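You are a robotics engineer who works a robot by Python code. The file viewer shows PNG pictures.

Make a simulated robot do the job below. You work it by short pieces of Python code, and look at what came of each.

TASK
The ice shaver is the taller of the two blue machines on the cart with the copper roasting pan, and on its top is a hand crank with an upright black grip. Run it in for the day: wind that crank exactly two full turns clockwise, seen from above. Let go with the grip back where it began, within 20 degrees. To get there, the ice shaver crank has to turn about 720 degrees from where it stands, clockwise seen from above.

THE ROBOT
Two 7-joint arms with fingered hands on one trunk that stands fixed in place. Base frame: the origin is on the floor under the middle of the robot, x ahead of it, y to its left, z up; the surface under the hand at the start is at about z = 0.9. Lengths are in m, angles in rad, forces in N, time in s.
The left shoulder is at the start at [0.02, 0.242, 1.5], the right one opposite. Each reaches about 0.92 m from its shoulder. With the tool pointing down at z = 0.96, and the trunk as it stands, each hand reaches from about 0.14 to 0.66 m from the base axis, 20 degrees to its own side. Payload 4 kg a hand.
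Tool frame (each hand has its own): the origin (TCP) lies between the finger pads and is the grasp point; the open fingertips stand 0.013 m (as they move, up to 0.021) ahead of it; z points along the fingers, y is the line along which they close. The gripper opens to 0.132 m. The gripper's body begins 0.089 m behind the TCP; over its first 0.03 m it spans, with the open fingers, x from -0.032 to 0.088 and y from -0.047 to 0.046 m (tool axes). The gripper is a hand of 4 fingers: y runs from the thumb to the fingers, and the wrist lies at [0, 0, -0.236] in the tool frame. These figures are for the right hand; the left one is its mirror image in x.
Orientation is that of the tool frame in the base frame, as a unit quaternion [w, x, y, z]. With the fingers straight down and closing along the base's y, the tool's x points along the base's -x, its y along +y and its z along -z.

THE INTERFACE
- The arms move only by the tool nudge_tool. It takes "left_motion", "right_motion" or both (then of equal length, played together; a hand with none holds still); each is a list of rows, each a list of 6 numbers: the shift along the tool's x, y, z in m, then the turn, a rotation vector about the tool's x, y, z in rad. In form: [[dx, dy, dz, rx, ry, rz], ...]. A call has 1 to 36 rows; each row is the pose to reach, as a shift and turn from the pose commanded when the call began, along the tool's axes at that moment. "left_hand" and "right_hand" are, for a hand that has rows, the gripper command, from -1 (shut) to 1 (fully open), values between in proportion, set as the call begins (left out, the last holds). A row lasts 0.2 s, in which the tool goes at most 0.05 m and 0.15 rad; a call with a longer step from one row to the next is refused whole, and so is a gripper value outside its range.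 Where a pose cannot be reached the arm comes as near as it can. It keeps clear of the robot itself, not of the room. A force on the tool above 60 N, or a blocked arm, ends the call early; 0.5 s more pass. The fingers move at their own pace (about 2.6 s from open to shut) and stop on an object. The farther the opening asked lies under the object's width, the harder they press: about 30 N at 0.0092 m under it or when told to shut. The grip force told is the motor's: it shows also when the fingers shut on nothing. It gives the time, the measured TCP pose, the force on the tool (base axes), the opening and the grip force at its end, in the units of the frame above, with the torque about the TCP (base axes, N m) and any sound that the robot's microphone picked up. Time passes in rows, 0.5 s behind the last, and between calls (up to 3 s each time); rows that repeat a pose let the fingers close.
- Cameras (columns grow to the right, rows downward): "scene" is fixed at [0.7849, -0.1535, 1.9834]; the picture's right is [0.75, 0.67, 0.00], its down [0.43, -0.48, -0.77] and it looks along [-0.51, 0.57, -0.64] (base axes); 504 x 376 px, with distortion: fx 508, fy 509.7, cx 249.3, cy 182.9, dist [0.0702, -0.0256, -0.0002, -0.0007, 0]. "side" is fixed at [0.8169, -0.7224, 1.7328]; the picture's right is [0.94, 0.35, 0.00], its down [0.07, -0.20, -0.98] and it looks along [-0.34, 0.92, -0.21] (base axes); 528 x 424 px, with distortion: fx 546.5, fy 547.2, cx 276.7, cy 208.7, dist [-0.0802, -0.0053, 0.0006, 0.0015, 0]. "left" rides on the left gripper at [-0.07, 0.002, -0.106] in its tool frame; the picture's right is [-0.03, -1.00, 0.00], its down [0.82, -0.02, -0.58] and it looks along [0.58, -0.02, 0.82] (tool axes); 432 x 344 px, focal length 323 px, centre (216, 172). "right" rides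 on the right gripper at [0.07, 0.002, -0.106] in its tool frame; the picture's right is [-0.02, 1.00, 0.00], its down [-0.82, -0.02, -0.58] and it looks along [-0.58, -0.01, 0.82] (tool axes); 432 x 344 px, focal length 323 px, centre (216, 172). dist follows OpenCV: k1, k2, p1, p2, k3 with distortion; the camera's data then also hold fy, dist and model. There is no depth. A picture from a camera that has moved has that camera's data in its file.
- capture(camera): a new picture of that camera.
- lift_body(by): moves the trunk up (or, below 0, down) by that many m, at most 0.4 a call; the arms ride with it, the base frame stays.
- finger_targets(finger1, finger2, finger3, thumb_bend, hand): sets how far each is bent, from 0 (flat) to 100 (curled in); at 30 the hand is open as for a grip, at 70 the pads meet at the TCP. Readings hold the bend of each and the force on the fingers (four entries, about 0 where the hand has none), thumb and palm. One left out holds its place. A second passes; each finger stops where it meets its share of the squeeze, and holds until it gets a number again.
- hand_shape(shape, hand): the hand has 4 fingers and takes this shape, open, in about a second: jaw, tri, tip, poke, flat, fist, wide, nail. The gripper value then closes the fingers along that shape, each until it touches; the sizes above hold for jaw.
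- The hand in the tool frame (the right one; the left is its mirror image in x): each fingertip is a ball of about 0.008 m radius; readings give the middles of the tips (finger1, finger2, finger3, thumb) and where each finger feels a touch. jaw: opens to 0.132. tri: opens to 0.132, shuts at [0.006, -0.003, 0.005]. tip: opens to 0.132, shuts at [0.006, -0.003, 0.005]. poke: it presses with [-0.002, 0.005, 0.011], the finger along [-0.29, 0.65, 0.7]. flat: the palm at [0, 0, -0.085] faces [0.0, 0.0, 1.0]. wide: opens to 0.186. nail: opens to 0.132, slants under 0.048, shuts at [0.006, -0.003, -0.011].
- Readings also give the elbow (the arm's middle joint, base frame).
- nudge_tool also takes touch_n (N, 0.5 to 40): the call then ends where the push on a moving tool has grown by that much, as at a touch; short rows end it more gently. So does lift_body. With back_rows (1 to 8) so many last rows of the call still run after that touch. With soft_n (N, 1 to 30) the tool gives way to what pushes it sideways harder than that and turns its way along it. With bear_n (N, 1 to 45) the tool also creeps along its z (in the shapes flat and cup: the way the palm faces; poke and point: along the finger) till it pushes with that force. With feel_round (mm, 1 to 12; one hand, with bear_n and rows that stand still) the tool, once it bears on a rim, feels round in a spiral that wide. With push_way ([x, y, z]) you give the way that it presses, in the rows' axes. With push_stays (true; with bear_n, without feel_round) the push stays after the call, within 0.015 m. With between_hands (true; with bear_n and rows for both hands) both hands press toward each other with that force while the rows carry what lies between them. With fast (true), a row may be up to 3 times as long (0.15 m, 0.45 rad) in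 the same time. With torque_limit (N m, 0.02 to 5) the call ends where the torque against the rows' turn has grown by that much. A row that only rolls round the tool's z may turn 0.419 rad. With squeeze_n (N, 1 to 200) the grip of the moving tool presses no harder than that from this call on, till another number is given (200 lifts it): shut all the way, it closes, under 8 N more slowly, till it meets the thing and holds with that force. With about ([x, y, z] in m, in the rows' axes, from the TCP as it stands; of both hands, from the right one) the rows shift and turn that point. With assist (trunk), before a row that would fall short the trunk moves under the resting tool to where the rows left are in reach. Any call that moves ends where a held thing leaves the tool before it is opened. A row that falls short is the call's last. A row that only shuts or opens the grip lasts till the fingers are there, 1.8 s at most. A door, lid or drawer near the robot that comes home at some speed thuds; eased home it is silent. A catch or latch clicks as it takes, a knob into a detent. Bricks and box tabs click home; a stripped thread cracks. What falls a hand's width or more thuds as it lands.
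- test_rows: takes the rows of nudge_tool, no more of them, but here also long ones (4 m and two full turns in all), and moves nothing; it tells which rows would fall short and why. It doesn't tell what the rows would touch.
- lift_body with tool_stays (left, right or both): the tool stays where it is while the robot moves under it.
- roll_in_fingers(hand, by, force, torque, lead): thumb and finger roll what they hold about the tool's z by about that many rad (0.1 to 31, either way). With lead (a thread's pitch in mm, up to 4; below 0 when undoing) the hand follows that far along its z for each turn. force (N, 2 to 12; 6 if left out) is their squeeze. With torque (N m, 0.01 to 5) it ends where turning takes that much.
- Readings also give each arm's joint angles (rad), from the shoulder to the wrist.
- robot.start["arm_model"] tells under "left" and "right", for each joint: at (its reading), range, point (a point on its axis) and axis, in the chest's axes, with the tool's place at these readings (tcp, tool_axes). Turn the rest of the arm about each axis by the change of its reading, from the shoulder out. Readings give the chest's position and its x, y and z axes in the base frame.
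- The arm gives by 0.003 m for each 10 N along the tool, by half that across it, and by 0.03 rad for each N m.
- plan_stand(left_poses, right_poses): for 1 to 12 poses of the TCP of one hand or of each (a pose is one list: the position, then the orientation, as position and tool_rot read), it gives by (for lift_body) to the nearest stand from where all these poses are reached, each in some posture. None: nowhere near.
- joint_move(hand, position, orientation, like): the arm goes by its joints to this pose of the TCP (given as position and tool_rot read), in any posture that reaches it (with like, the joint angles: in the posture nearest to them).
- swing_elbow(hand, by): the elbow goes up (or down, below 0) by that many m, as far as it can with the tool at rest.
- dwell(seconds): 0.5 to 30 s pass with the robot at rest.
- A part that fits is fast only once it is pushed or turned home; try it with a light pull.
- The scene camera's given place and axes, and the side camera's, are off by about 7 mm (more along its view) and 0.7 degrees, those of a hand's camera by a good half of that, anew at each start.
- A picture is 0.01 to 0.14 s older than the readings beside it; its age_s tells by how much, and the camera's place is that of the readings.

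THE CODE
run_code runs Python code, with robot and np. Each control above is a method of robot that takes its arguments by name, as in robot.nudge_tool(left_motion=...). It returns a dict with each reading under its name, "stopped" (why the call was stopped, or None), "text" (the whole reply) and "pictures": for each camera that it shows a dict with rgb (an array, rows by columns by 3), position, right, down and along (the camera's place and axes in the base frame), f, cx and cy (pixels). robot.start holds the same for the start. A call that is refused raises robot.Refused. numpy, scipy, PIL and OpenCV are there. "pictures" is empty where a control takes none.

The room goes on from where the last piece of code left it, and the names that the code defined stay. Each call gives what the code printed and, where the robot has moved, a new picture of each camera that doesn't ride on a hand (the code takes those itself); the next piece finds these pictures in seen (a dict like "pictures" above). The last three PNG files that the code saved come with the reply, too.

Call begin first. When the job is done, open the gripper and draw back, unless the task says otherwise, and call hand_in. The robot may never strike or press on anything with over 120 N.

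Request:
begin()

```text
The code runs in /workdir/runs/start0.
clock: 0.0
left_position: [0.3905, 0.4428, 1.568]
left_tool_rot: [-0.001, -0.001, 1.0, 0.0]
left_force: [-0.3, 0.4, -0.7]
left_torque: [-0.03, -0.04, 0.03]
left_opening: 0.1318
left_grip_force: 0.0
left_shape: jaw
left_bend: [30.0, 30.0, 30.0, 30.0]
left_finger forces: [0.1, 0.0, 0.1, 0.0, 0.1, 0.0]
left_fingertips: [[-0.0177, 0.0742, 0.0046], [0.0181, 0.0736, 0.0052], [0.018, -0.0747, 0.0052], [-0.0177, -0.0739, 0.0049]]
left_joint angles: [-0.124, 2.271, 0.398, 1.59, -0.86, 1.74, -1.299]
left_elbow: [0.0775, 0.5044, 1.7295]
right_position: [0.3979, 0.0425, 1.5676]
right_tool_rot: [0.0, 0.001, 1.0, 0.0]
right_force: [-0.2, 0.1, -0.5]
right_torque: [-0.01, -0.02, 0.0]
right_opening: 0.1318
right_grip_force: 0.0
right_shape: jaw
right_bend: [30.0, 30.0, 30.0, 30.0]
right_finger forces: [0.1, 0.0, 0.1, 0.1, 0.1, 0.1]
right_fingertips: [[0.0177, 0.0734, 0.0049], [-0.0178, 0.0732, 0.0042], [-0.018, -0.0745, 0.0052], [0.0175, -0.0739, 0.0063]]
right_joint angles: [2.131, 0.12, -1.398, 1.388, 2.1, -1.876, -0.171]
right_elbow: [0.3164, -0.2537, 1.693]
trunk travel left (down, up): [-0.725, 0.03]
chest position: [0.0003, 0.0004, 1.4983]
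chest axes: [[1.0, 0.0004, -0.0009], [-0.0004, 1.0, -0.0001], [0.0009, 0.0001, 1.0]]
at 0 s; pictures: scene, side
```

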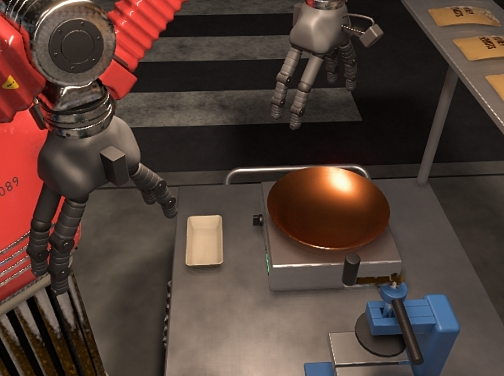

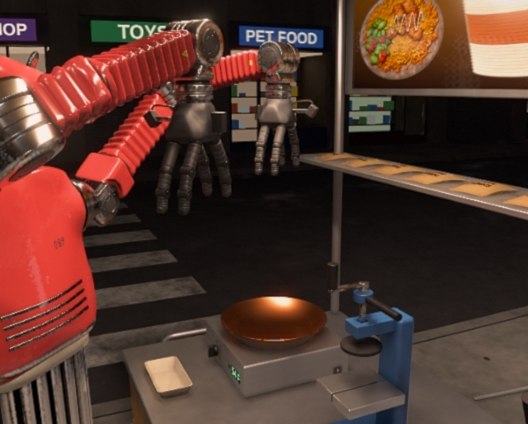

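```python
from PIL import Image
import cv2, json
print(robot.start.keys())
print(robot.start['arm_model'])
P={}
for c in ['scene','side','left','right']:
    r=robot.capture(camera=c)
    print(r.keys())
    p=r['pictures'][c]; P[c]=p
    print(c,{k:v for k,v in p.items() if k!='rgb'})
def save(p,name,s=2,crop=None):
    im=Image.fromarray(p['rgb'])
    if crop: im=im.crop(crop)
    im=im.resize((int(im.width*s),int(im.height*s)),Image.BICUBIC); im.save(name)
save(P['side'],'side.png',2.2)
save(P['left'],'left.png')
save(P['right'],'right.png')
```

```text
dict_keys(['stopped', 'text', 'clock', 'left_position', 'left_tool_rot', 'left_force', 'left_torque', 'left_opening', 'left_grip_force', 'left_shape', 'left_bend', 'left_finger forces', 'left_fingertips', 'left_joint angles', 'left_elbow', 'right_position', 'right_tool_rot', 'right_force', 'right_torque', 'right_opening', 'right_grip_force', 'right_shape', 'right_bend', 'right_finger forces', 'right_fingertips', 'right_joint angles', 'right_elbow', 'trunk travel left (down, up)', 'chest position', 'chest axes', 'pictures', 'arm_model'])
{'left': {'at': [-0.12339, 2.26998, 0.39828, 1.59017, -0.86132, 1.74009, -1.29887], 'range': [[-1.15192, 2.96706], [-0.40143, 2.56563], [-2.56563, 2.56563], [0.03491, 2.51327], [-2.86234, 2.86234], [-2.00713, 2.00713], [-3.00197, 3.00197]], 'point': [[0.019, 0.1703, 0.0015], [0.019, 0.2423, 0.0015], [0.0274, 0.3235, 0.0693], [0.0762, 0.5052, 0.233], [0.1784, 0.5011, 0.2705], [0.3891, 0.4424, 0.308], [0.3891, 0.4424, 0.253]], 'axis': [[0.0, -1.0, -0.0001], [0.9925, 0.0, -0.1225], [-0.0788, -0.7654, -0.6388], [0.2985, 0.5932, -0.7476], [-0.9494, 0.2644, -0.1692], [0.2683, 0.9633, 0.0002], [-0.0008, 0.0, 1.0]], 'slides': [False, False, False, False, False, False, False], 'tcp': [0.3893, 0.4424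, 0.0717], 'tool_axes': [[-1.0, -0.0004, -0.0008], [-0.0004, 1.0, 0.0], [0.0008, 0.0, -1.0]]}, 'right': {'at': [2.13122, 0.11973, -1.39749, 1.38719, 2.09911, -1.87675, -0.17052], 'range': [[-1.15192, 2.96706], [-0.40143, 2.56563], [-2.56563, 2.56563], [0.03491, 2.51327], [-2.86234, 2.86234], [-2.00713, 2.00713], [-3.00197, 3.00197]], 'point': [[0.019, -0.1705, 0.0015], [0.019, -0.2425, 0.0015], [0.1082, -0.2551, 0.0575], [0.3165, -0.2546, 0.1948], [0.3588, -0.1655, 0.2411], [0.3946, 0.043, 0.308], [0.3946, 0.043, 0.253]], 'axis': [[0.0, -1.0, -0.0001], [0.5322, 0.0, -0.8466], [0.8406, -0.1195, 0.5284], [-0.5416, -0.1712, 0.823], [0.1613, 0.9397, 0.3016], [0.9855, -0.1694, 0.0009], [0.0009, 0.0003, -1.0]], 'slides': [False, False, False, False, False, False, False], 'tcp': [0.3948, 0.0431, 0.0717], 'tool_axes': [[-1.0, -0.0002, -0.0009], [-0.0002, 1.0, 0.0003], [0.0009, 0.0003, -1.0]]}}
dict_keys(['stopped', 'text', 'taken', 'pictures'])
scene {'position': array([ 0.7849, -0.1535,  1.9834]), 'right': array([0.7463, 0.6656, 0.    ]), 'down': array([ 0.4265, -0.4782, -0.7677]), 'along': array([-0.511 ,  0.573 , -0.6408]), 'f': 508.0, 'cx': 249.3, 'cy': 182.9, 'fy': 509.7, 'dist': array([ 0.0702, -0.0256, -0.0002, -0.0007,  0.    ]), 'model': 'radial', 'age_s': 0.035}
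dict_keys(['stopped', 'text', 'taken', 'pictures'])
side {'position': array([ 0.8169, -0.7224,  1.7328]), 'right': array([0.9374, 0.3484, 0.    ]), 'down': array([ 0.0737, -0.1983, -0.9774]), 'along': array([-0.3405,  0.9161, -0.2116]), 'f': 546.5, 'cx': 276.7, 'cy': 208.7, 'fy': 547.2, 'dist': array([-0.0802, -0.0053,  0.0006,  0.0015,  0.    ]), 'model': 'radial', 'age_s': 0.053}
dict_keys(['stopped', 'text', 'taken', 'pictures'])
left {'position': array([0.4611, 0.4445, 1.6735]), 'right': array([ 0.0274, -0.9997,  0.    ]), 'down': array([-0.8154, -0.0223,  0.5784]), 'along': array([-0.5782, -0.0159, -0.8157]), 'f': 322.9, 'cx': 216.0, 'cy': 172.0, 'age_s': 0.032}
dict_keys(['stopped', 'text', 'taken', 'pictures'])
right {'position': array([0.326 , 0.0444, 1.6736]), 'right': array([0.0241, 0.9997, 0.    ]), 'down': array([ 0.8162, -0.0198,  0.5774]), 'along': array([ 0.5772, -0.0139, -0.8165]), 'f': 322.9, 'cx': 216.0, 'cy': 172.0, 'age_s': 0.043}
at 0 s; pictures: side.png, left.png, right.png
```

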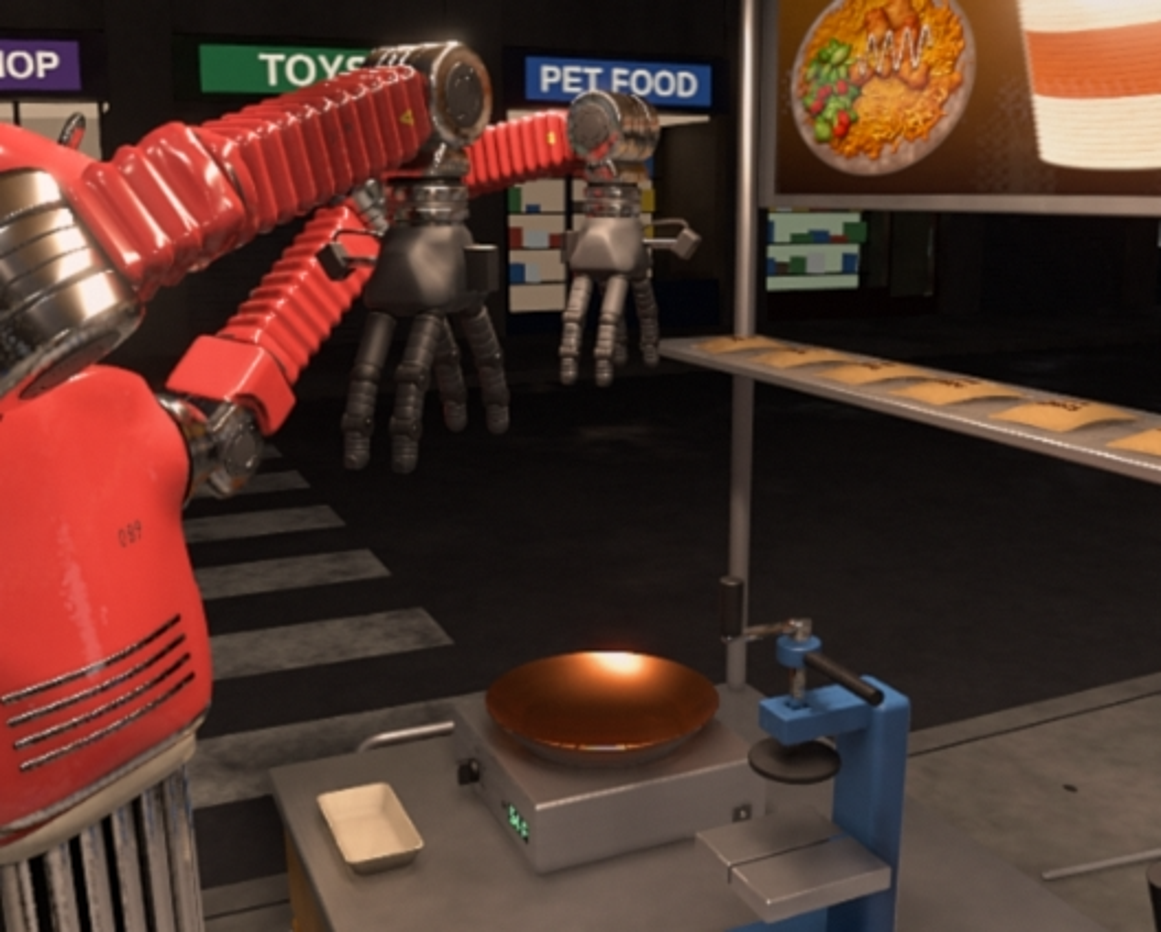

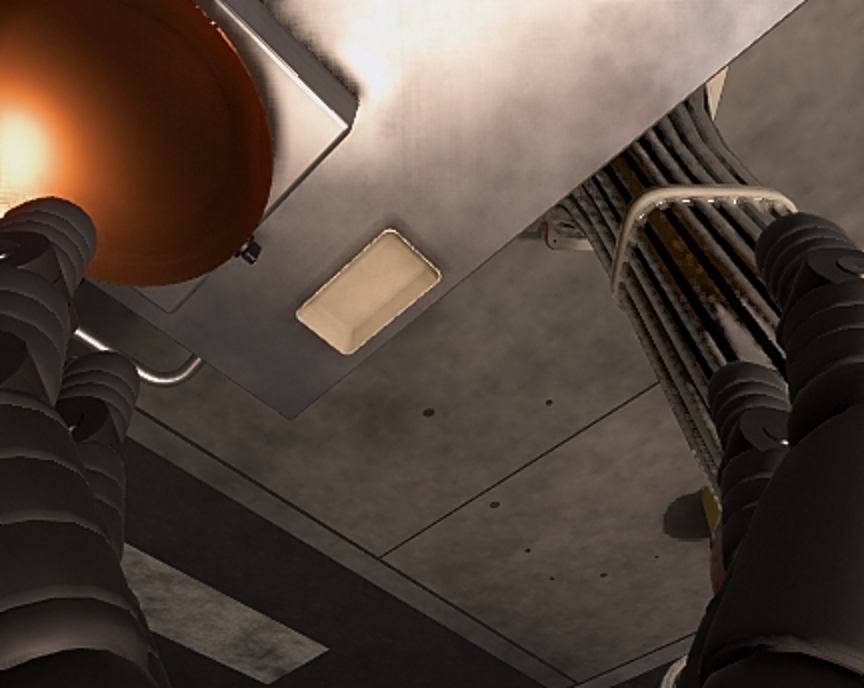

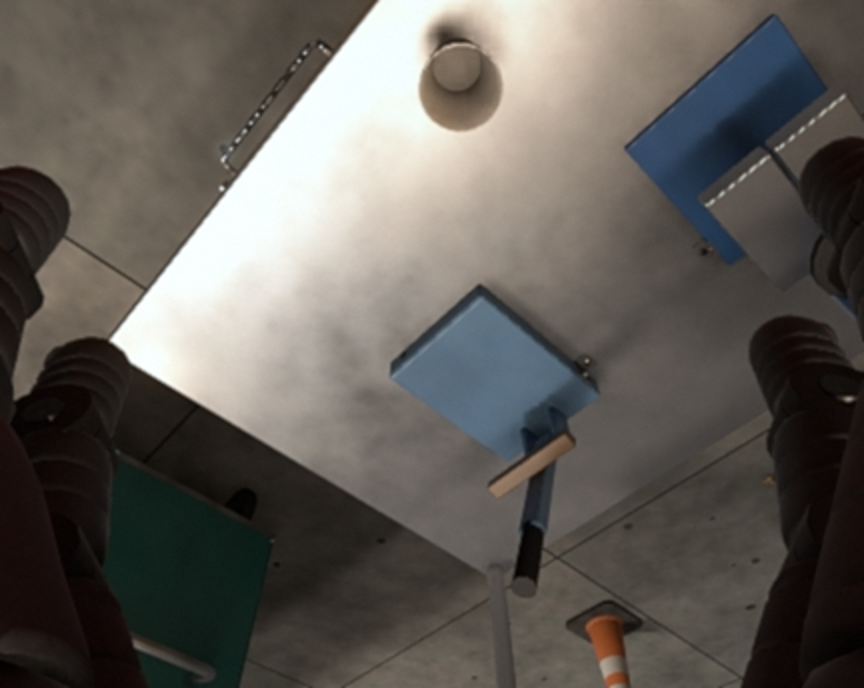

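```python
save(P['scene'],'a.png',6,(320,235,480,376))
save(P['side'],'b.png',6,(300,245,440,424))
save(P['scene'],'c.png',2.2)
```

```text
at 0 s; pictures: a.png, b.png, c.png
```

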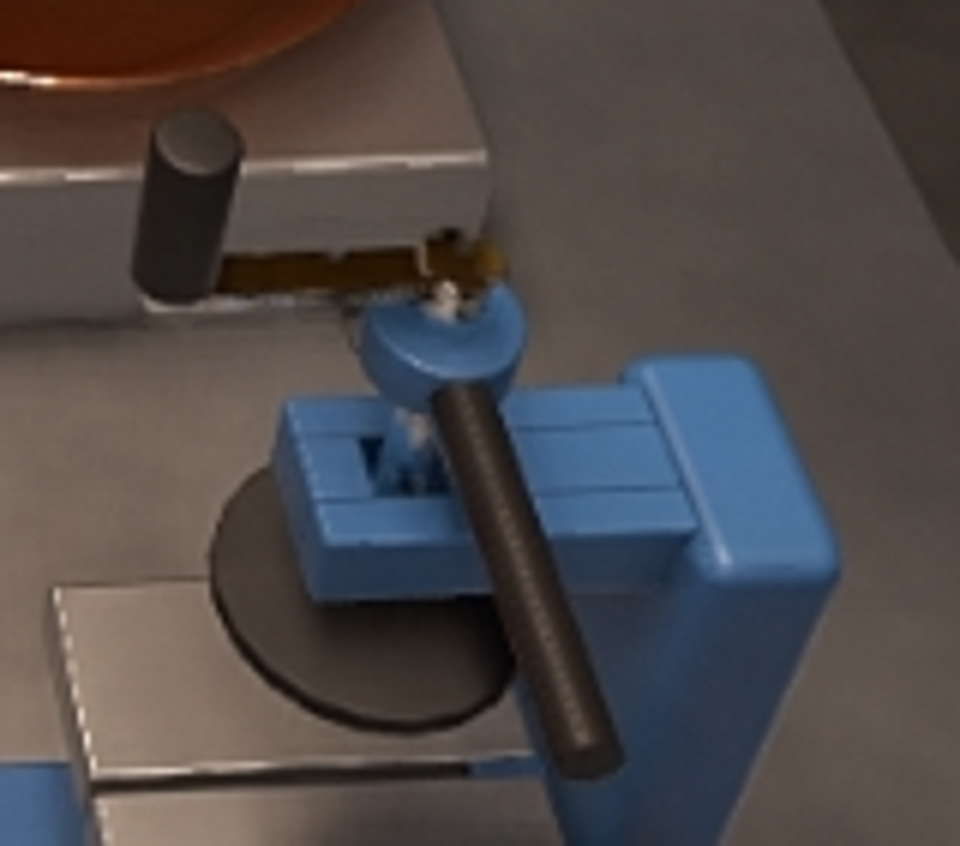

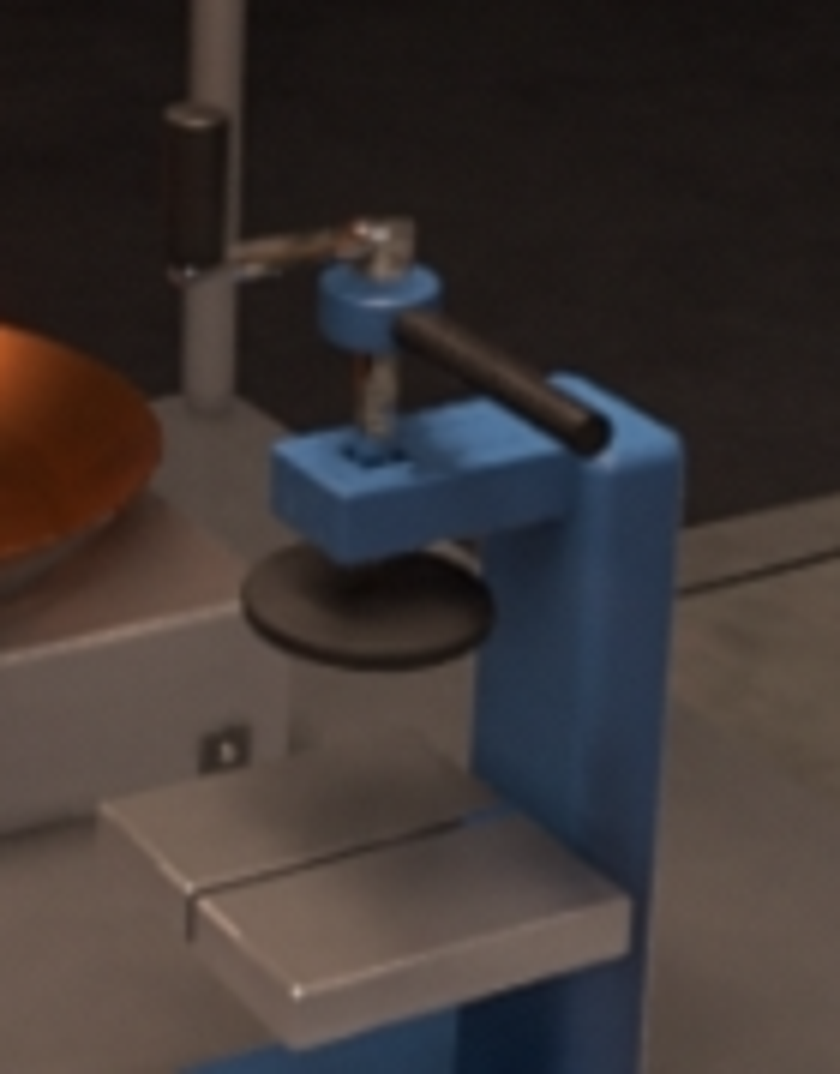

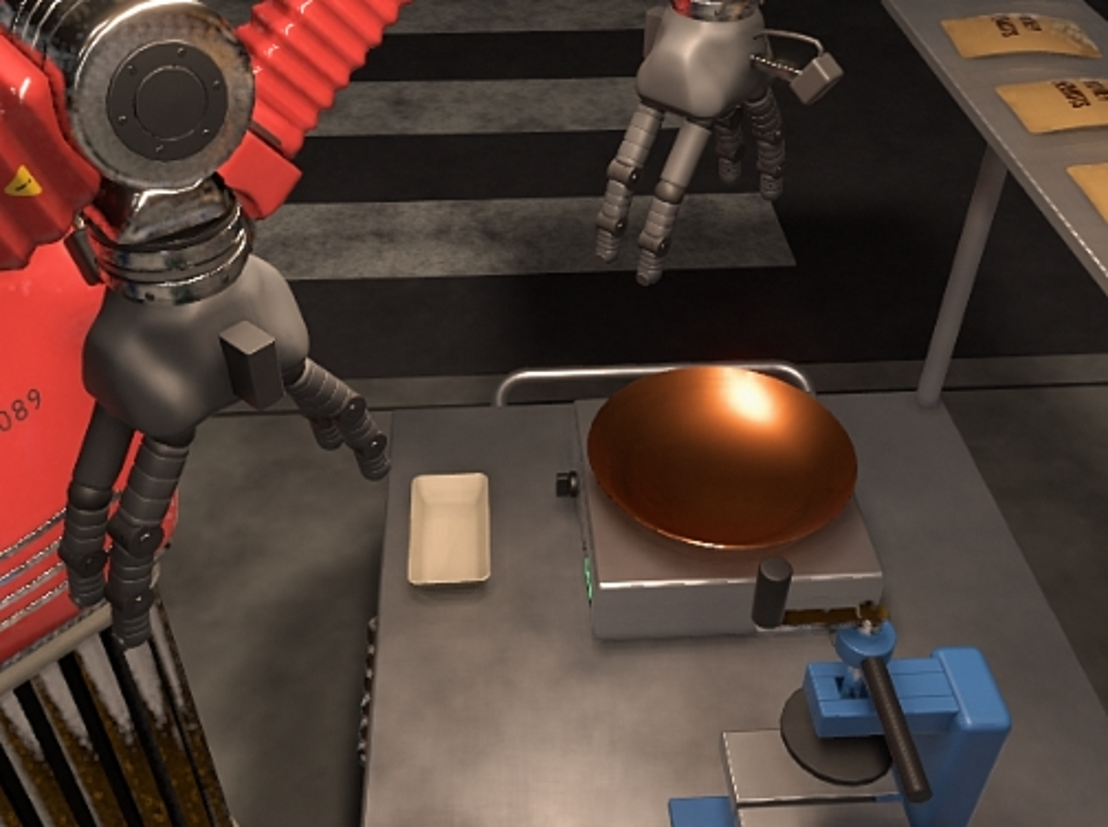

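```python
from scipy.spatial.transform import Rotation as Rot
def KD(p):
    K=np.array([[p['f'],0,p['cx']],[0,p.get('fy',p['f']),p['cy']],[0,0,1.]])
    return K,np.array(p.get('dist',np.zeros(5)),float)
def ray(p,u,v):
    K,D=KD(p)
    x,y=cv2.undistortPoints(np.array([[[u,v]]],float),K,D)[0,0]
    d=x*np.array(p['right'])+y*np.array(p['down'])+np.array(p['along'])
    return np.array(p['position']),d/np.linalg.norm(d)
def proj(p,X):
    K,D=KD(p); X=np.atleast_2d(X)-p['position']
    Xc=np.c_[X@p['right'],X@p['down'],X@p['along']]
    return cv2.projectPoints(Xc,np.zeros(3),np.zeros(3),K,D)[0][:,0]
def tri(rays):
    A=np.zeros((3,3));b=np.zeros(3)
    for o,d in rays:
        M=np.eye(3)-np.outer(d,d);A+=M;b+=M@o
    X=np.linalg.solve(A,b)
    return X,[round(float(np.linalg.norm(np.cross(X-o,d))),4) for o,d in rays]
def atz(p,u,v,z):
    o,d=ray(p,u,v); return o+d*(z-o[2])/d[2]
np.set_printoptions(precision=4,suppress=True)
pts={'griptop':((197,143),(196,115)),'gripbot':((178,275),(195,265)),'hub':((460,255),(383,225)),'collar':((443,330),(381,285)),'lever':((590,757),(592,435)),'disc':((365,570),(367,598)),'armcorner':((325,540),(343,495)),'colcorner':((835,565),(680,440))}
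T={}
for k,(a,b) in pts.items():
    X,e=tri([ray(P['scene'],320+a[0]/6-.5,235+a[1]/6-.5),ray(P['side'],300+b[0]/6-.5,245+b[1]/6-.5)])
    T[k]=X;print(k,X,e)
print(np.linalg.norm((T['griptop']-T['hub'])[:2]))
# shelf
for a,b in [((930,400),(735,685)),((390,410),(272,770))]:
    print(tri([ray(P['scene'],a[0]/2.2,a[1]/2.2),ray(P['side'],b[0]/2.2,b[1]/2.2)]))
```

```text
griptop [0.5414 0.3639 1.3711] [0.0019, 0.0019]
gripbot [0.5413 0.3681 1.3132] [0.0018, 0.0018]
hub [0.5976 0.4234 1.3169] [0.0009, 0.0009]
collar [0.6006 0.4136 1.297 ] [0.002, 0.002]
lever [0.6905 0.3299 1.2849] [0.0018, 0.0018]
disc [0.5962 0.4232 1.1665] [0.0, 0.0]
armcorner [0.595  0.3822 1.226 ] [0.0013, 0.0013]
colcorner [0.7061 0.4714 1.2275] [0.0015, 0.0015]
0.08180183976782102
(array([0.3424, 1.2003, 0.9015]), [0.0042, 0.0042])
(array([-0.2351,  0.6415,  0.9025]), [0.0053, 0.0053])
at 0 s; pictures: none, as the robot has not moved
```

```python
# shelf front edge: plane from the scene rays, cut by side rays
o,d1=ray(P['scene'],885/2.2,0); _,d2=ray(P['scene'],1108/2.2,290/2.2)
n=np.cross(d1,d2)
for b in [(662,345),(900,410),(1161,475)]:
    o2,d=ray(P['side'],b[0]/2.2,b[1]/2.2); t=(o-o2)@n/(d@n); print('shelf',o2+t*d)
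# sign bottom
pole=np.array([0.3424,1.2003,0.9]); u=np.array([0.69,-0.72,0]); nn=np.array([0.72,0.69,0])
for b in [(765,205),(1161,212)]:
    o2,d=ray(P['side'],b[0]/2.2,b[1]/2.2); t=(pole-o2)@nn/(d@nn); print('sign',o2+t*d)
C=np.array([0.598,0.421]);R0=0.08
q=[0,0,1,0]
poses=[[C[0]+R0*np.cos(a),C[1]+R0*np.sin(a),1.345]+q for a in np.linspace(0,2*np.pi,8,endpoint=False)]
print(robot.plan_stand(left_poses=poses)['text'])
```

```text
shelf [0.2623 1.0004 1.5174]
shelf [0.664  0.6123 1.5059]
shelf [0.9152 0.3582 1.5073]
sign [0.3776 1.1636 1.7249]
sign [0.9152 0.6026 1.725 ]
by: None
at 0 s; pictures: scene, side
```

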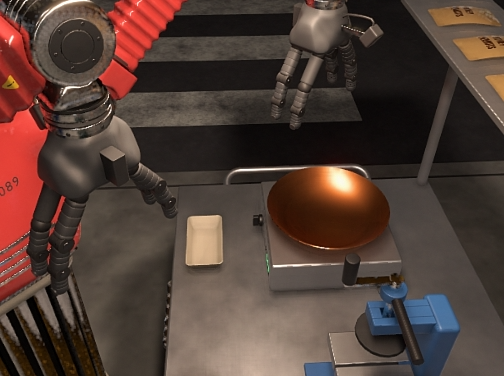

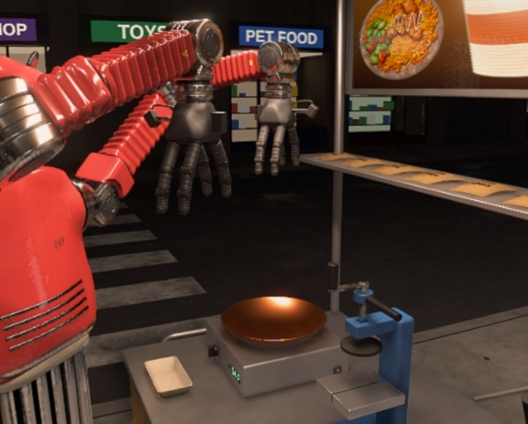

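```python
def Rq(q): return Rot.from_quat([q[1],q[2],q[3],q[0]])
def qR(R):
    x,y,z,w=R.as_quat(); return [float(w),float(x),float(y),float(z)]
def ori(tilt,yaw):
    return Rot.from_euler('z',yaw,degrees=True)*Rot.from_euler('y',-tilt,degrees=True)*Rq([0,0,1,0])
print(ori(70,-20).as_matrix())
for tilt in [20,45,70,85]:
    for yaw in [-40,-20,0,20]:
        poses=[[C[0]+R0*np.cos(a),C[1]+R0*np.sin(a),1.35]+qR(ori(tilt,yaw)) for a in np.linspace(0,2*np.pi,8,endpoint=False)]
        print(tilt,yaw,robot.plan_stand(left_poses=poses)['text'])
```

```text
[[-0.3214  0.342   0.883 ]
 [ 0.117   0.9397 -0.3214]
 [-0.9397  0.     -0.342 ]]
20 -40 by: 0.0
20 -20 by: 0.0
20 0 by: 0.0
20 20 by: 0.0
45 -40 by: 0.0
45 -20 by: 0.0
45 0 by: 0.0
45 20 by: 0.0
70 -40 by: 0.0
70 -20 by: 0.0
70 0 by: 0.0
70 20 by: 0.0
85 -40 by: -0.1
85 -20 by: 0.0
85 0 by: 0.0
85 20 by: 0.0
at 0 s; pictures: scene, side
```

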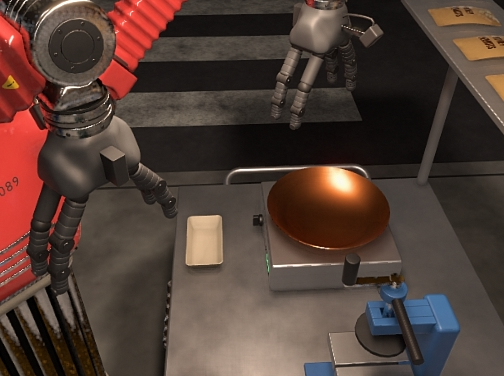

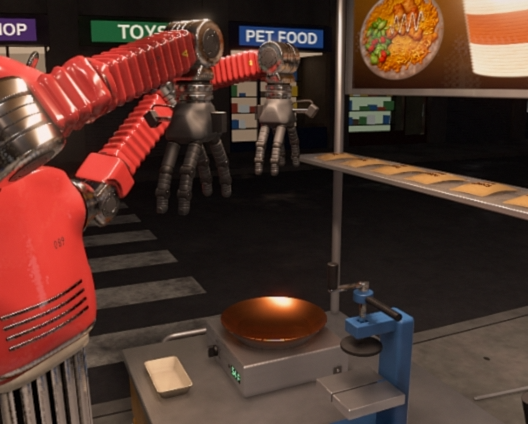

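```python
S=robot.start
cmd={'p':np.array(S['left_position']),'R':Rq(S['left_tool_rot'])}
def rows_for(poses):
    out=[]
    for p,R in poses:
        out.append([float(v) for v in np.r_[cmd['R'].inv().apply(np.array(p)-cmd['p']),(cmd['R'].inv()*R).as_rotvec()]])
    return out
def line(p0,R0_,p1,R1,step=0.03,rstep=0.1):
    rv=(R0_.inv()*R1).as_rotvec()
    n=max(1,int(np.ceil(max(np.linalg.norm(np.array(p1)-p0)/step,np.linalg.norm(rv)/rstep))))
    return [(p0+(np.array(p1)-p0)*i/n,R0_*Rot.from_rotvec(rv*i/n)) for i in range(1,n+1)]
AM=S['arm_model']['left']
def fk(qj):
    Rm=np.eye(3);t=np.zeros(3);pts=[]
    for a,a0,pt,ax in zip(qj,AM['at'],AM['point'],AM['axis']):
        pt=np.array(pt);pts.append(Rm@pt+t)
        Rj=Rot.from_rotvec(np.array(ax)/np.linalg.norm(ax)*(a-a0)).as_matrix()
        t=t+Rm@(pt-Rj@pt);Rm=Rm@Rj
    return Rm@np.array(AM['tcp'])+t+[0,0,1.4983],Rm@np.array(AM['tool_axes']).T,np.array(pts)+[0,0,1.4983]
for tilt,yaw in [(70,-20),(70,0),(60,-10),(80,-10),(80,10)]:
    R=ori(tilt,yaw)
    poses=[([0.46,0.40,1.46],R),([0.541,0.365,1.35],R)]+[([C[0]+R0*np.cos(a),C[1]+R0*np.sin(a),1.35],R) for a in np.radians(225)-np.linspace(0,2*np.pi,17)[1:]]
    print(tilt,yaw,robot.test_rows(left_motion=rows_for(poses))['text'])
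```

```text
70 -20 every row is in reach
left fingertips at the last pose, as now bent (base frame): [[0.577, 0.43, 1.366], [0.566, 0.434, 1.333], [0.515, 0.295, 1.333], [0.526, 0.291, 1.366]]
70 0 every row is in reach
left fingertips at the last pose, as now bent (base frame): [[0.553, 0.438, 1.366], [0.54, 0.438, 1.333], [0.54, 0.29, 1.333], [0.552, 0.29, 1.366]]
60 -10 every row is in reach
left fingertips at the last pose, as now bent (base frame): [[0.568, 0.434, 1.364], [0.55, 0.437, 1.333], [0.524, 0.292, 1.333], [0.542, 0.289, 1.364]]
80 -10 every row is in reach
left fingertips at the last pose, as now bent (base frame): [[0.562, 0.435, 1.368], [0.556, 0.436, 1.333], [0.53, 0.291, 1.333], [0.537, 0.29, 1.368]]
80 10 left hand would fall short: row 1, 2, 3, 11, 12, 13, 14, 15, 16, 17, 18 (row 1: joint 4 at its end (1 is at the shoulder); short by 0.027 m and 0.279 rad; another posture of the arm reaches the last pose; with assist the robot looks for a place from which the rows are in reach)
left fingertips at the last pose, as now bent (base frame): [[0.537, 0.438, 1.368], [0.531, 0.437, 1.333], [0.556, 0.291, 1.333], [0.562, 0.292, 1.368]]
at 0 s; pictures: scene, side
```

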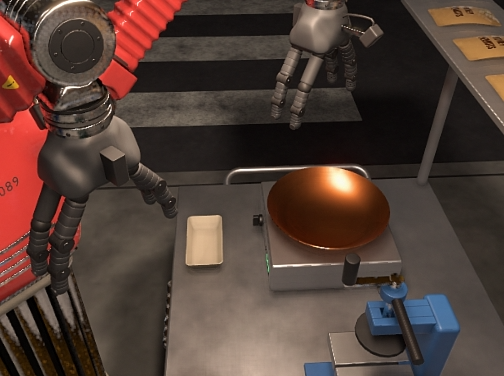

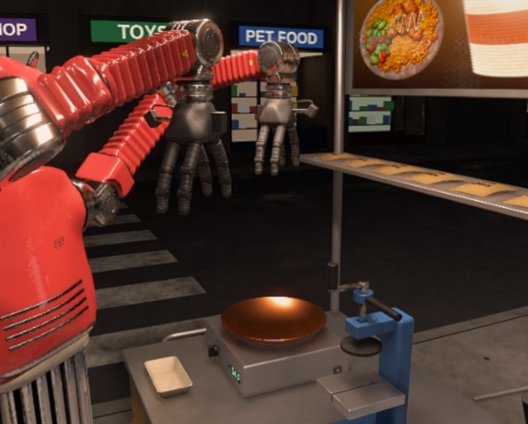

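```python
last={}
def show(r):
    global last
    last=r
    print('t',r['clock'],'stop',r['stopped'],'p',r['left_position'],'F',r['left_force'],'T',r['left_torque'],'open',r['left_opening'],'gf',r['left_grip_force'])
def play(poses,**kw):
    r=robot.nudge_tool(left_motion=rows_for(poses),**kw)
    pm=np.array(r['left_position'])
    if r['stopped'] is None and np.linalg.norm(pm-poses[-1][0])<0.01 and not any(k in kw for k in('soft_n','bear_n')):
        cmd['p']=np.array(poses[-1][0],float);cmd['R']=poses[-1][1]
    else:
        cmd['p']=pm;cmd['R']=Rq(r['left_tool_rot'])
    show(r);return r
def goto(p,R=None,step=0.025,rstep=0.08,hold=0,**kw):
    R=cmd['R'] if R is None else R
    ps=line(cmd['p'],cmd['R'],np.array(p,float),R,step,rstep)
    return play(ps+[ps[-1]]*hold,**kw)
def cap(c):
    return robot.capture(camera=c)['pictures'][c]
r=goto([0.54,0.41,1.47],ori(45,-15),hold=1)
print(r['text'])
L1=cap('left');save(L1,'l.png',2.5)
```

```text
t 3.5 stop None p [0.5393, 0.4095, 1.4714] F [-0.1, 0.2, 0.3] T [-0.03, -0.01, 0.01] open 0.1318 gf 0.0
clock: 3.5
left_position: [0.5393, 0.4095, 1.4714]
left_tool_rot: [0.381, 0.118, 0.916, -0.049]
left_force: [-0.1, 0.2, 0.3]
left_torque: [-0.03, -0.01, 0.01]
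left_opening: 0.1318
left_grip_force: 0.0
left_shape: jaw
left_bend: [30.0, 30.0, 30.0, 30.0]
left_finger forces: [0.1, 0.1, 0.1, 0.1, 0.0, 0.1]
left_fingertips: [[-0.0177, 0.0742, 0.0046], [0.0181, 0.0736, 0.0052], [0.018, -0.0747, 0.0052], [-0.0177, -0.0739, 0.0049]]
left_joint angles: [-0.19, 1.908, 0.367, 1.934, -1.395, 0.833, -1.297]
left_elbow: [0.0706, 0.5732, 1.62]
right_position: [0.3978, 0.0424, 1.5671]
right_tool_rot: [-0.001, 0.001, 1.0, 0.0]
right_force: [-0.3, -0.1, -0.3]
right_torque: [0.03, 0.04, 0.04]
right_opening: 0.1318
right_grip_force: 0.0
right_shape: jaw
right_bend: [30.0, 30.0, 30.0, 30.0]
right_finger forces: [0.0, 0.0, 0.1, 0.0, 0.1, 0.0]
right_fingertips: [[0.0177, 0.0734, 0.0049], [-0.0178, 0.0732, 0.0042], [-0.018, -0.0745, 0.0052], [0.0175, -0.0739, 0.0063]]
right_joint angles: [2.129, 0.12, -1.398, 1.389, 2.1, -1.876, -0.169]
right_elbow: [0.3165, -0.2551, 1.6936]
left joints allow a turn about the tool's z of: [1.571, -5.236]
trunk travel left (down, up): [-0.725, 0.03]
chest position: [0.0001, 0.0005, 1.4983]
chest axes: [[1.0, 0.0003, -0.0008], [-0.0003, 1.0, -0.0001], [0.0008, 0.0001, 1.0]]
at 4 s; pictures: scene, side, l.png
```

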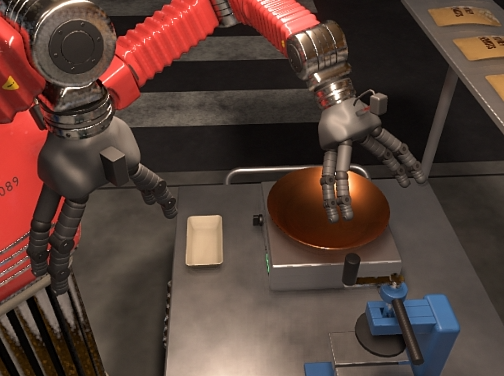

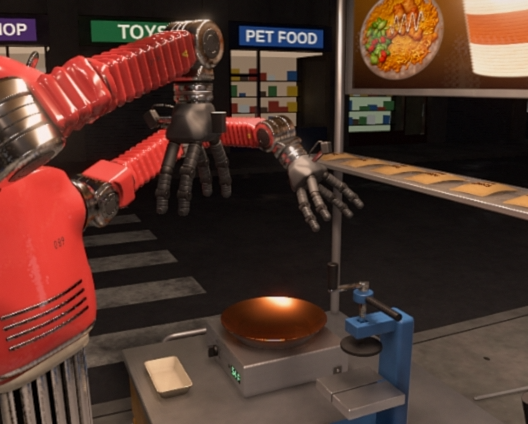

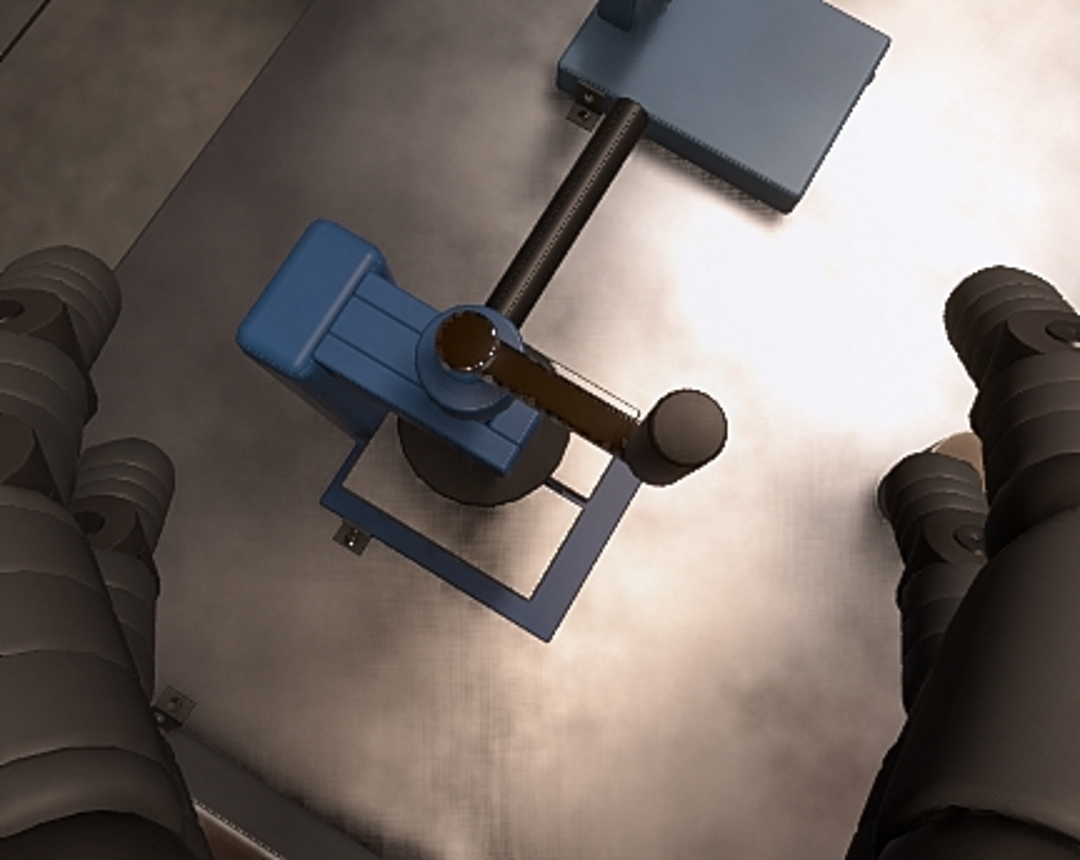

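```python
r=goto([0.58,0.36,1.45],ori(50,-20),hold=1)
L2=cap('left');save(L2,'l2.png',2.5)
r=goto([0.49,0.41,1.42],ori(70,-20),hold=1)
print(r['left_joint angles'],r['left_elbow'])
L3=cap('left');save(L3,'l3.png',2.5)
for L in (L1,L2,L3): print(proj(L,[T['griptop'],T['hub']])*2.5)
```

```text
t 4.8 stop None p [0.5789, 0.359, 1.4511] F [-0.6, 0.7, -0.5] T [0.01, -0.04, -0.05] open 0.1318 gf 0.0
t 6.4 stop None p [0.4911, 0.4082, 1.4206] F [-0.4, -0.7, 0.7] T [0.04, -0.03, 0.02] open 0.1318 gf 0.1
[-0.265, 1.073, 0.623, 2.225, -1.82, 0.876, -1.553] [0.0042, 0.5609, 1.3475]
[[690.3156 434.7318]
 [457.5804 348.3145]]
[[564.6997 647.288 ]
 [320.2787 536.3164]]
[[638.8022 320.3689]
 [385.3593 354.8907]]
at 6 s; pictures: scene, side, l2.png, l3.png
```

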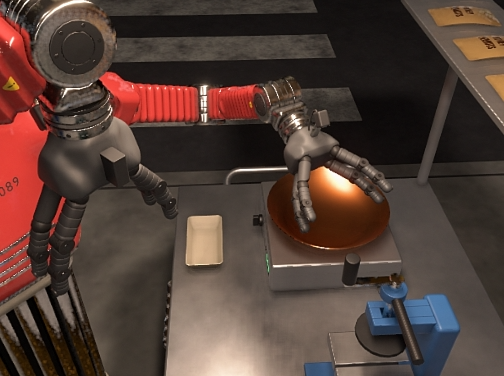

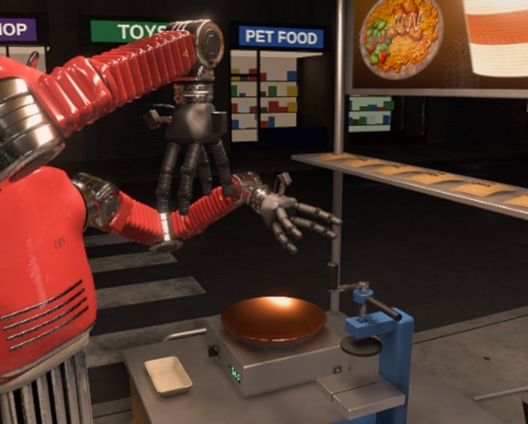

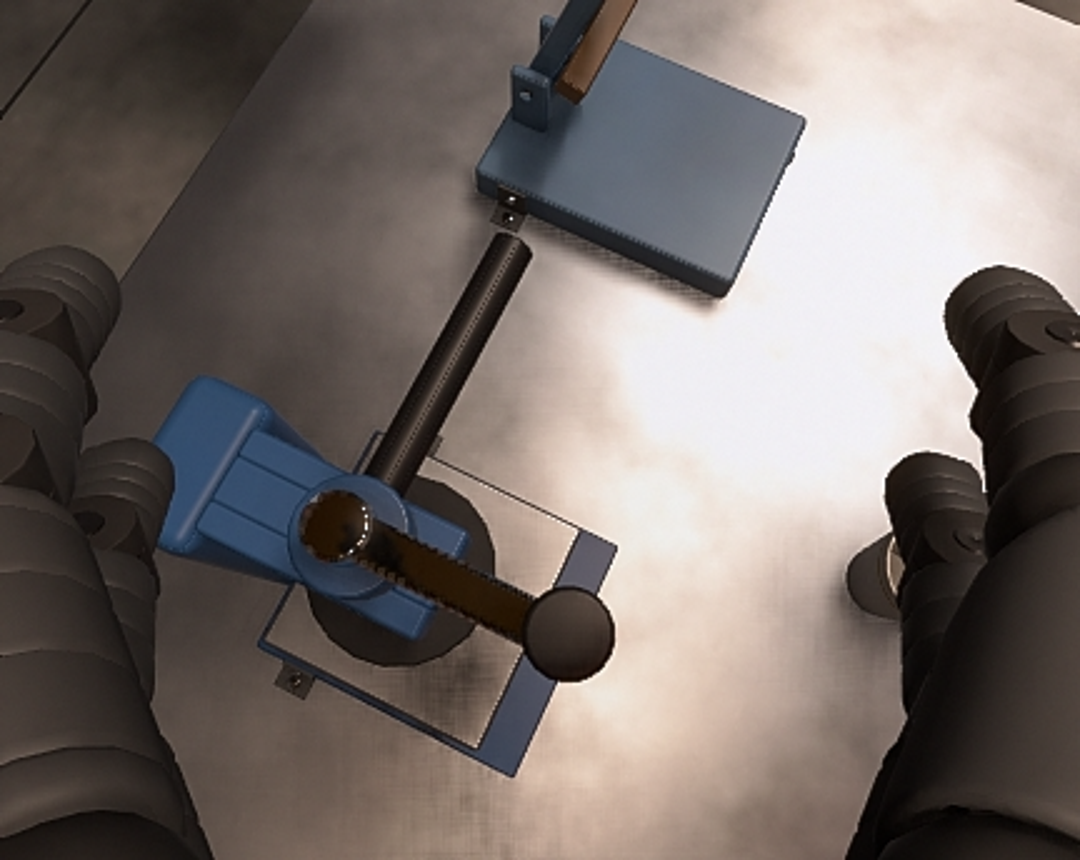

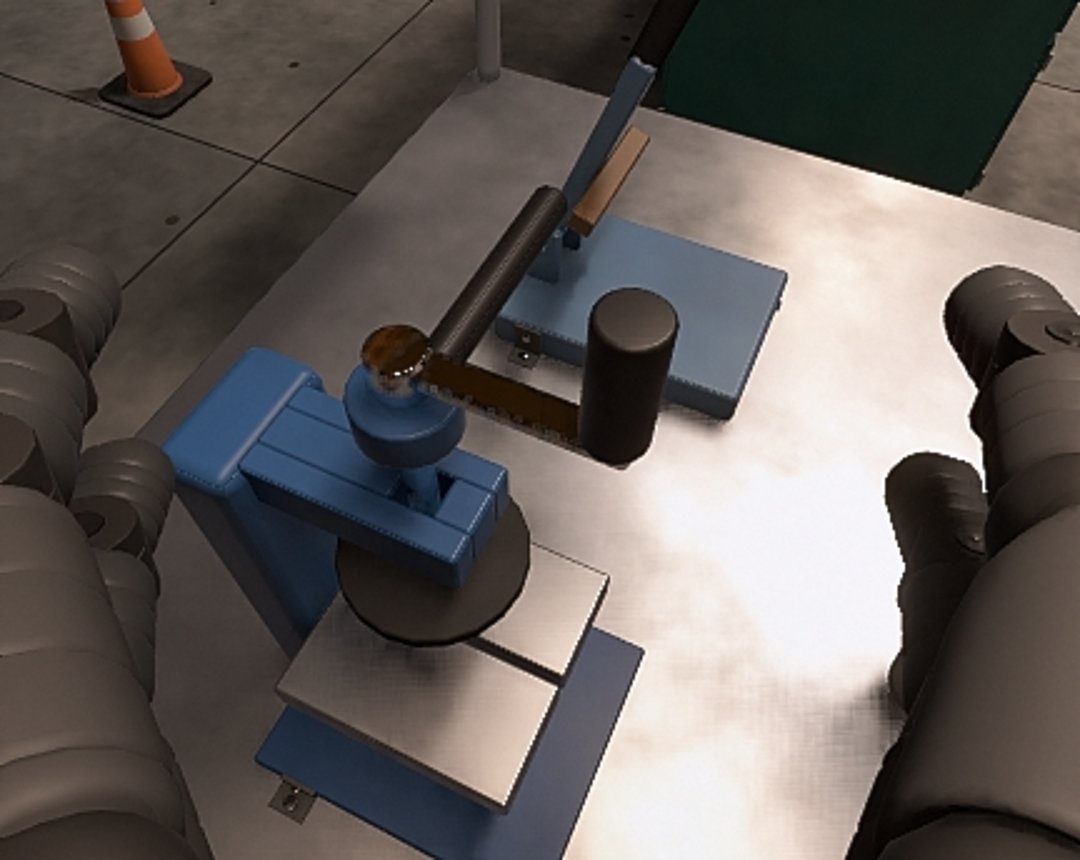

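```python
obs={'grip':[(688,428),(569,634),(634,319)],'hub':[(467,340),(335,525),(396,350)]}
for k,o in obs.items():
    rs=[ray(L,u/2.5-.5,v/2.5-.5) for L,(u,v) in zip((L1,L2,L3),o)]
    X,e=tri(rs);T[k+'H']=X;print(k,X,e)
g=T['gripH'];h=T['hubH']
print('radius',np.linalg.norm((g-h)[:2]),'angle',np.degrees(np.arctan2(*(g-h)[1::-1])))
print('dia',93/2.5/322.9*((g-L2['position'])@L2['along']))
Rm=Rq(last['left_tool_rot']);pm=np.array(last['left_position'])
tips=pm+Rm.apply(np.array(last['left_fingertips']))
print(tips,(proj(L3,tips)+.5)*2.5)
for z in [1.30,1.305,1.31,1.315]:
    print(z,(proj(L3,[[g[0],g[1],z]])+.5)*2.5)
for c in ['scene','side']:
    print(c,(proj(seen[c],tips)+.5))
save(seen['side'],'b.png',6,(260,170,400,320))
save(seen['scene'],'a.png',6,(280,130,430,310))
```

```text
grip [0.5446 0.363  1.3681] [0.0006, 0.0011, 0.0008]
hub [0.6009 0.4194 1.3146] [0.0004, 0.0007, 0.0003]
radius 0.07967214179255125 angle -134.9377387276172
dia 0.02304953846244093
[[0.5265 0.4742 1.4359]
 [0.5154 0.4777 1.402 ]
 [0.4641 0.3386 1.4017]
 [0.4754 0.3352 1.4354]] [[  58.9735  273.5019]
 [ 129.2304  460.8945]
 [ 965.0075  477.2661]
 [1038.0111  295.9927]]
1.3 [[612.0249 461.2348]]
1.305 [[613.4848 452.9303]]
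1.31 [[614.9915 444.3601]]
1.315 [[616.5472 435.5114]]
scene [[386.0104 189.4429]
 [377.9143 200.7338]
 [304.5353 229.7895]
 [310.5527 218.9981]]
side [[340.0178 222.9006]
 [335.3981 236.3261]
 [295.4997 250.2591]
 [300.2243 235.8111]]
at 6 s; pictures: b.png, a.png
```

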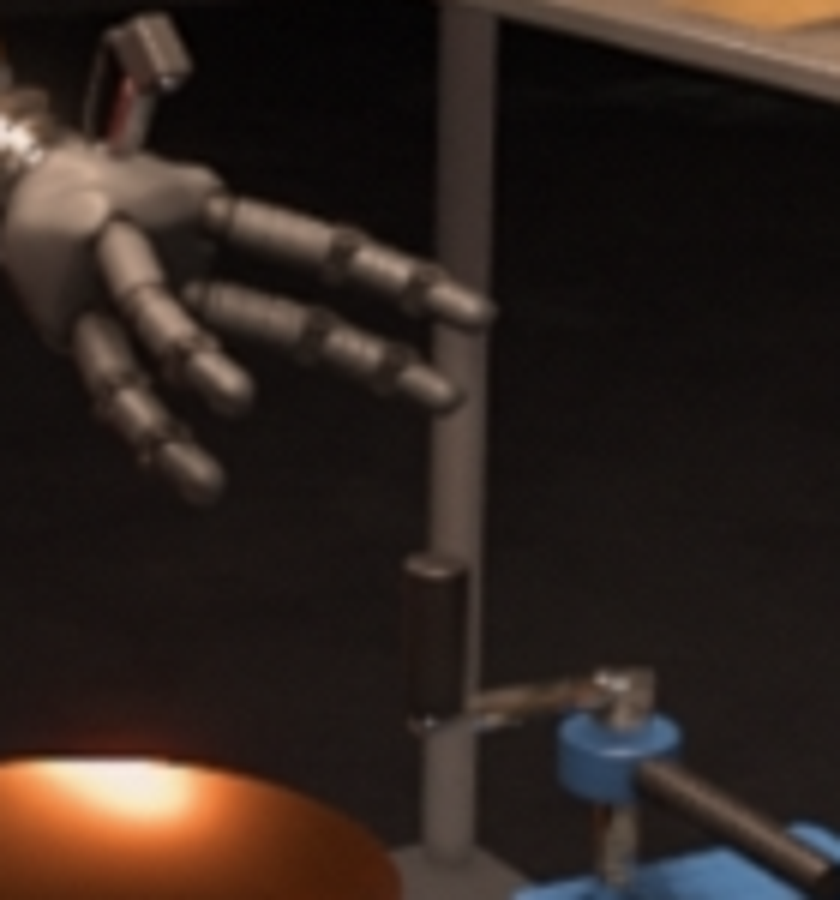

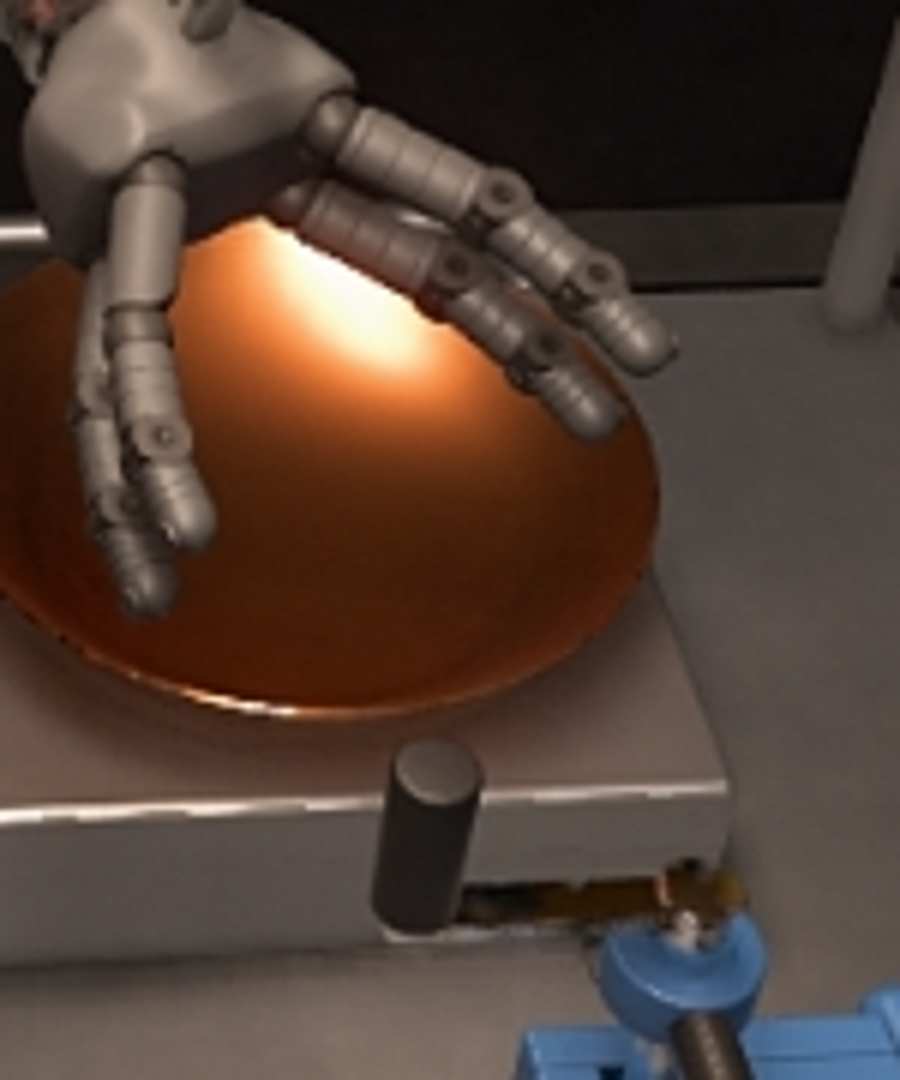

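```python
G0=np.array([0.5446,0.363,1.3435]);HUB=np.array([0.601,0.4194])
Rg=ori(70,-20);zt=Rg.apply([0,0,1])
PG=G0+0.008*zt
print(PG)
pre=PG-0.05*zt
r=goto(pre,Rg,step=0.012,hold=3,left_hand=-0.05)
print(r['left_joint angles'],r['left_elbow'],r['left_fingertips'])
L4=cap('left');save(L4,'l.png',2.5)
print((proj(L4,[T['gripH'],T['hubH']])+.5)*2.5)
save(cap('side'),'b.png',6,(260,200,400,340))
```

```text
[0.5517 0.3604 1.3408]
t 8.5 stop None p [0.5085, 0.3751, 1.3594] F [-0.7, 0.2, 1.0] T [0.02, -0.02, 0.0] open 0.0622 gf 0.0
[-0.23, 1.037, 0.38, 2.234, -2.035, 0.745, -1.475] [0.0081, 0.5489, 1.3286] [[-0.0183, 0.0384, 0.0049], [0.0177, 0.0392, 0.0049], [0.0179, -0.0394, 0.005], [-0.0181, -0.0404, 0.0051]]
[[537.2944 201.0891]
 [246.016  278.0779]]
at 9 s; pictures: scene, side, l.png, b.png
```

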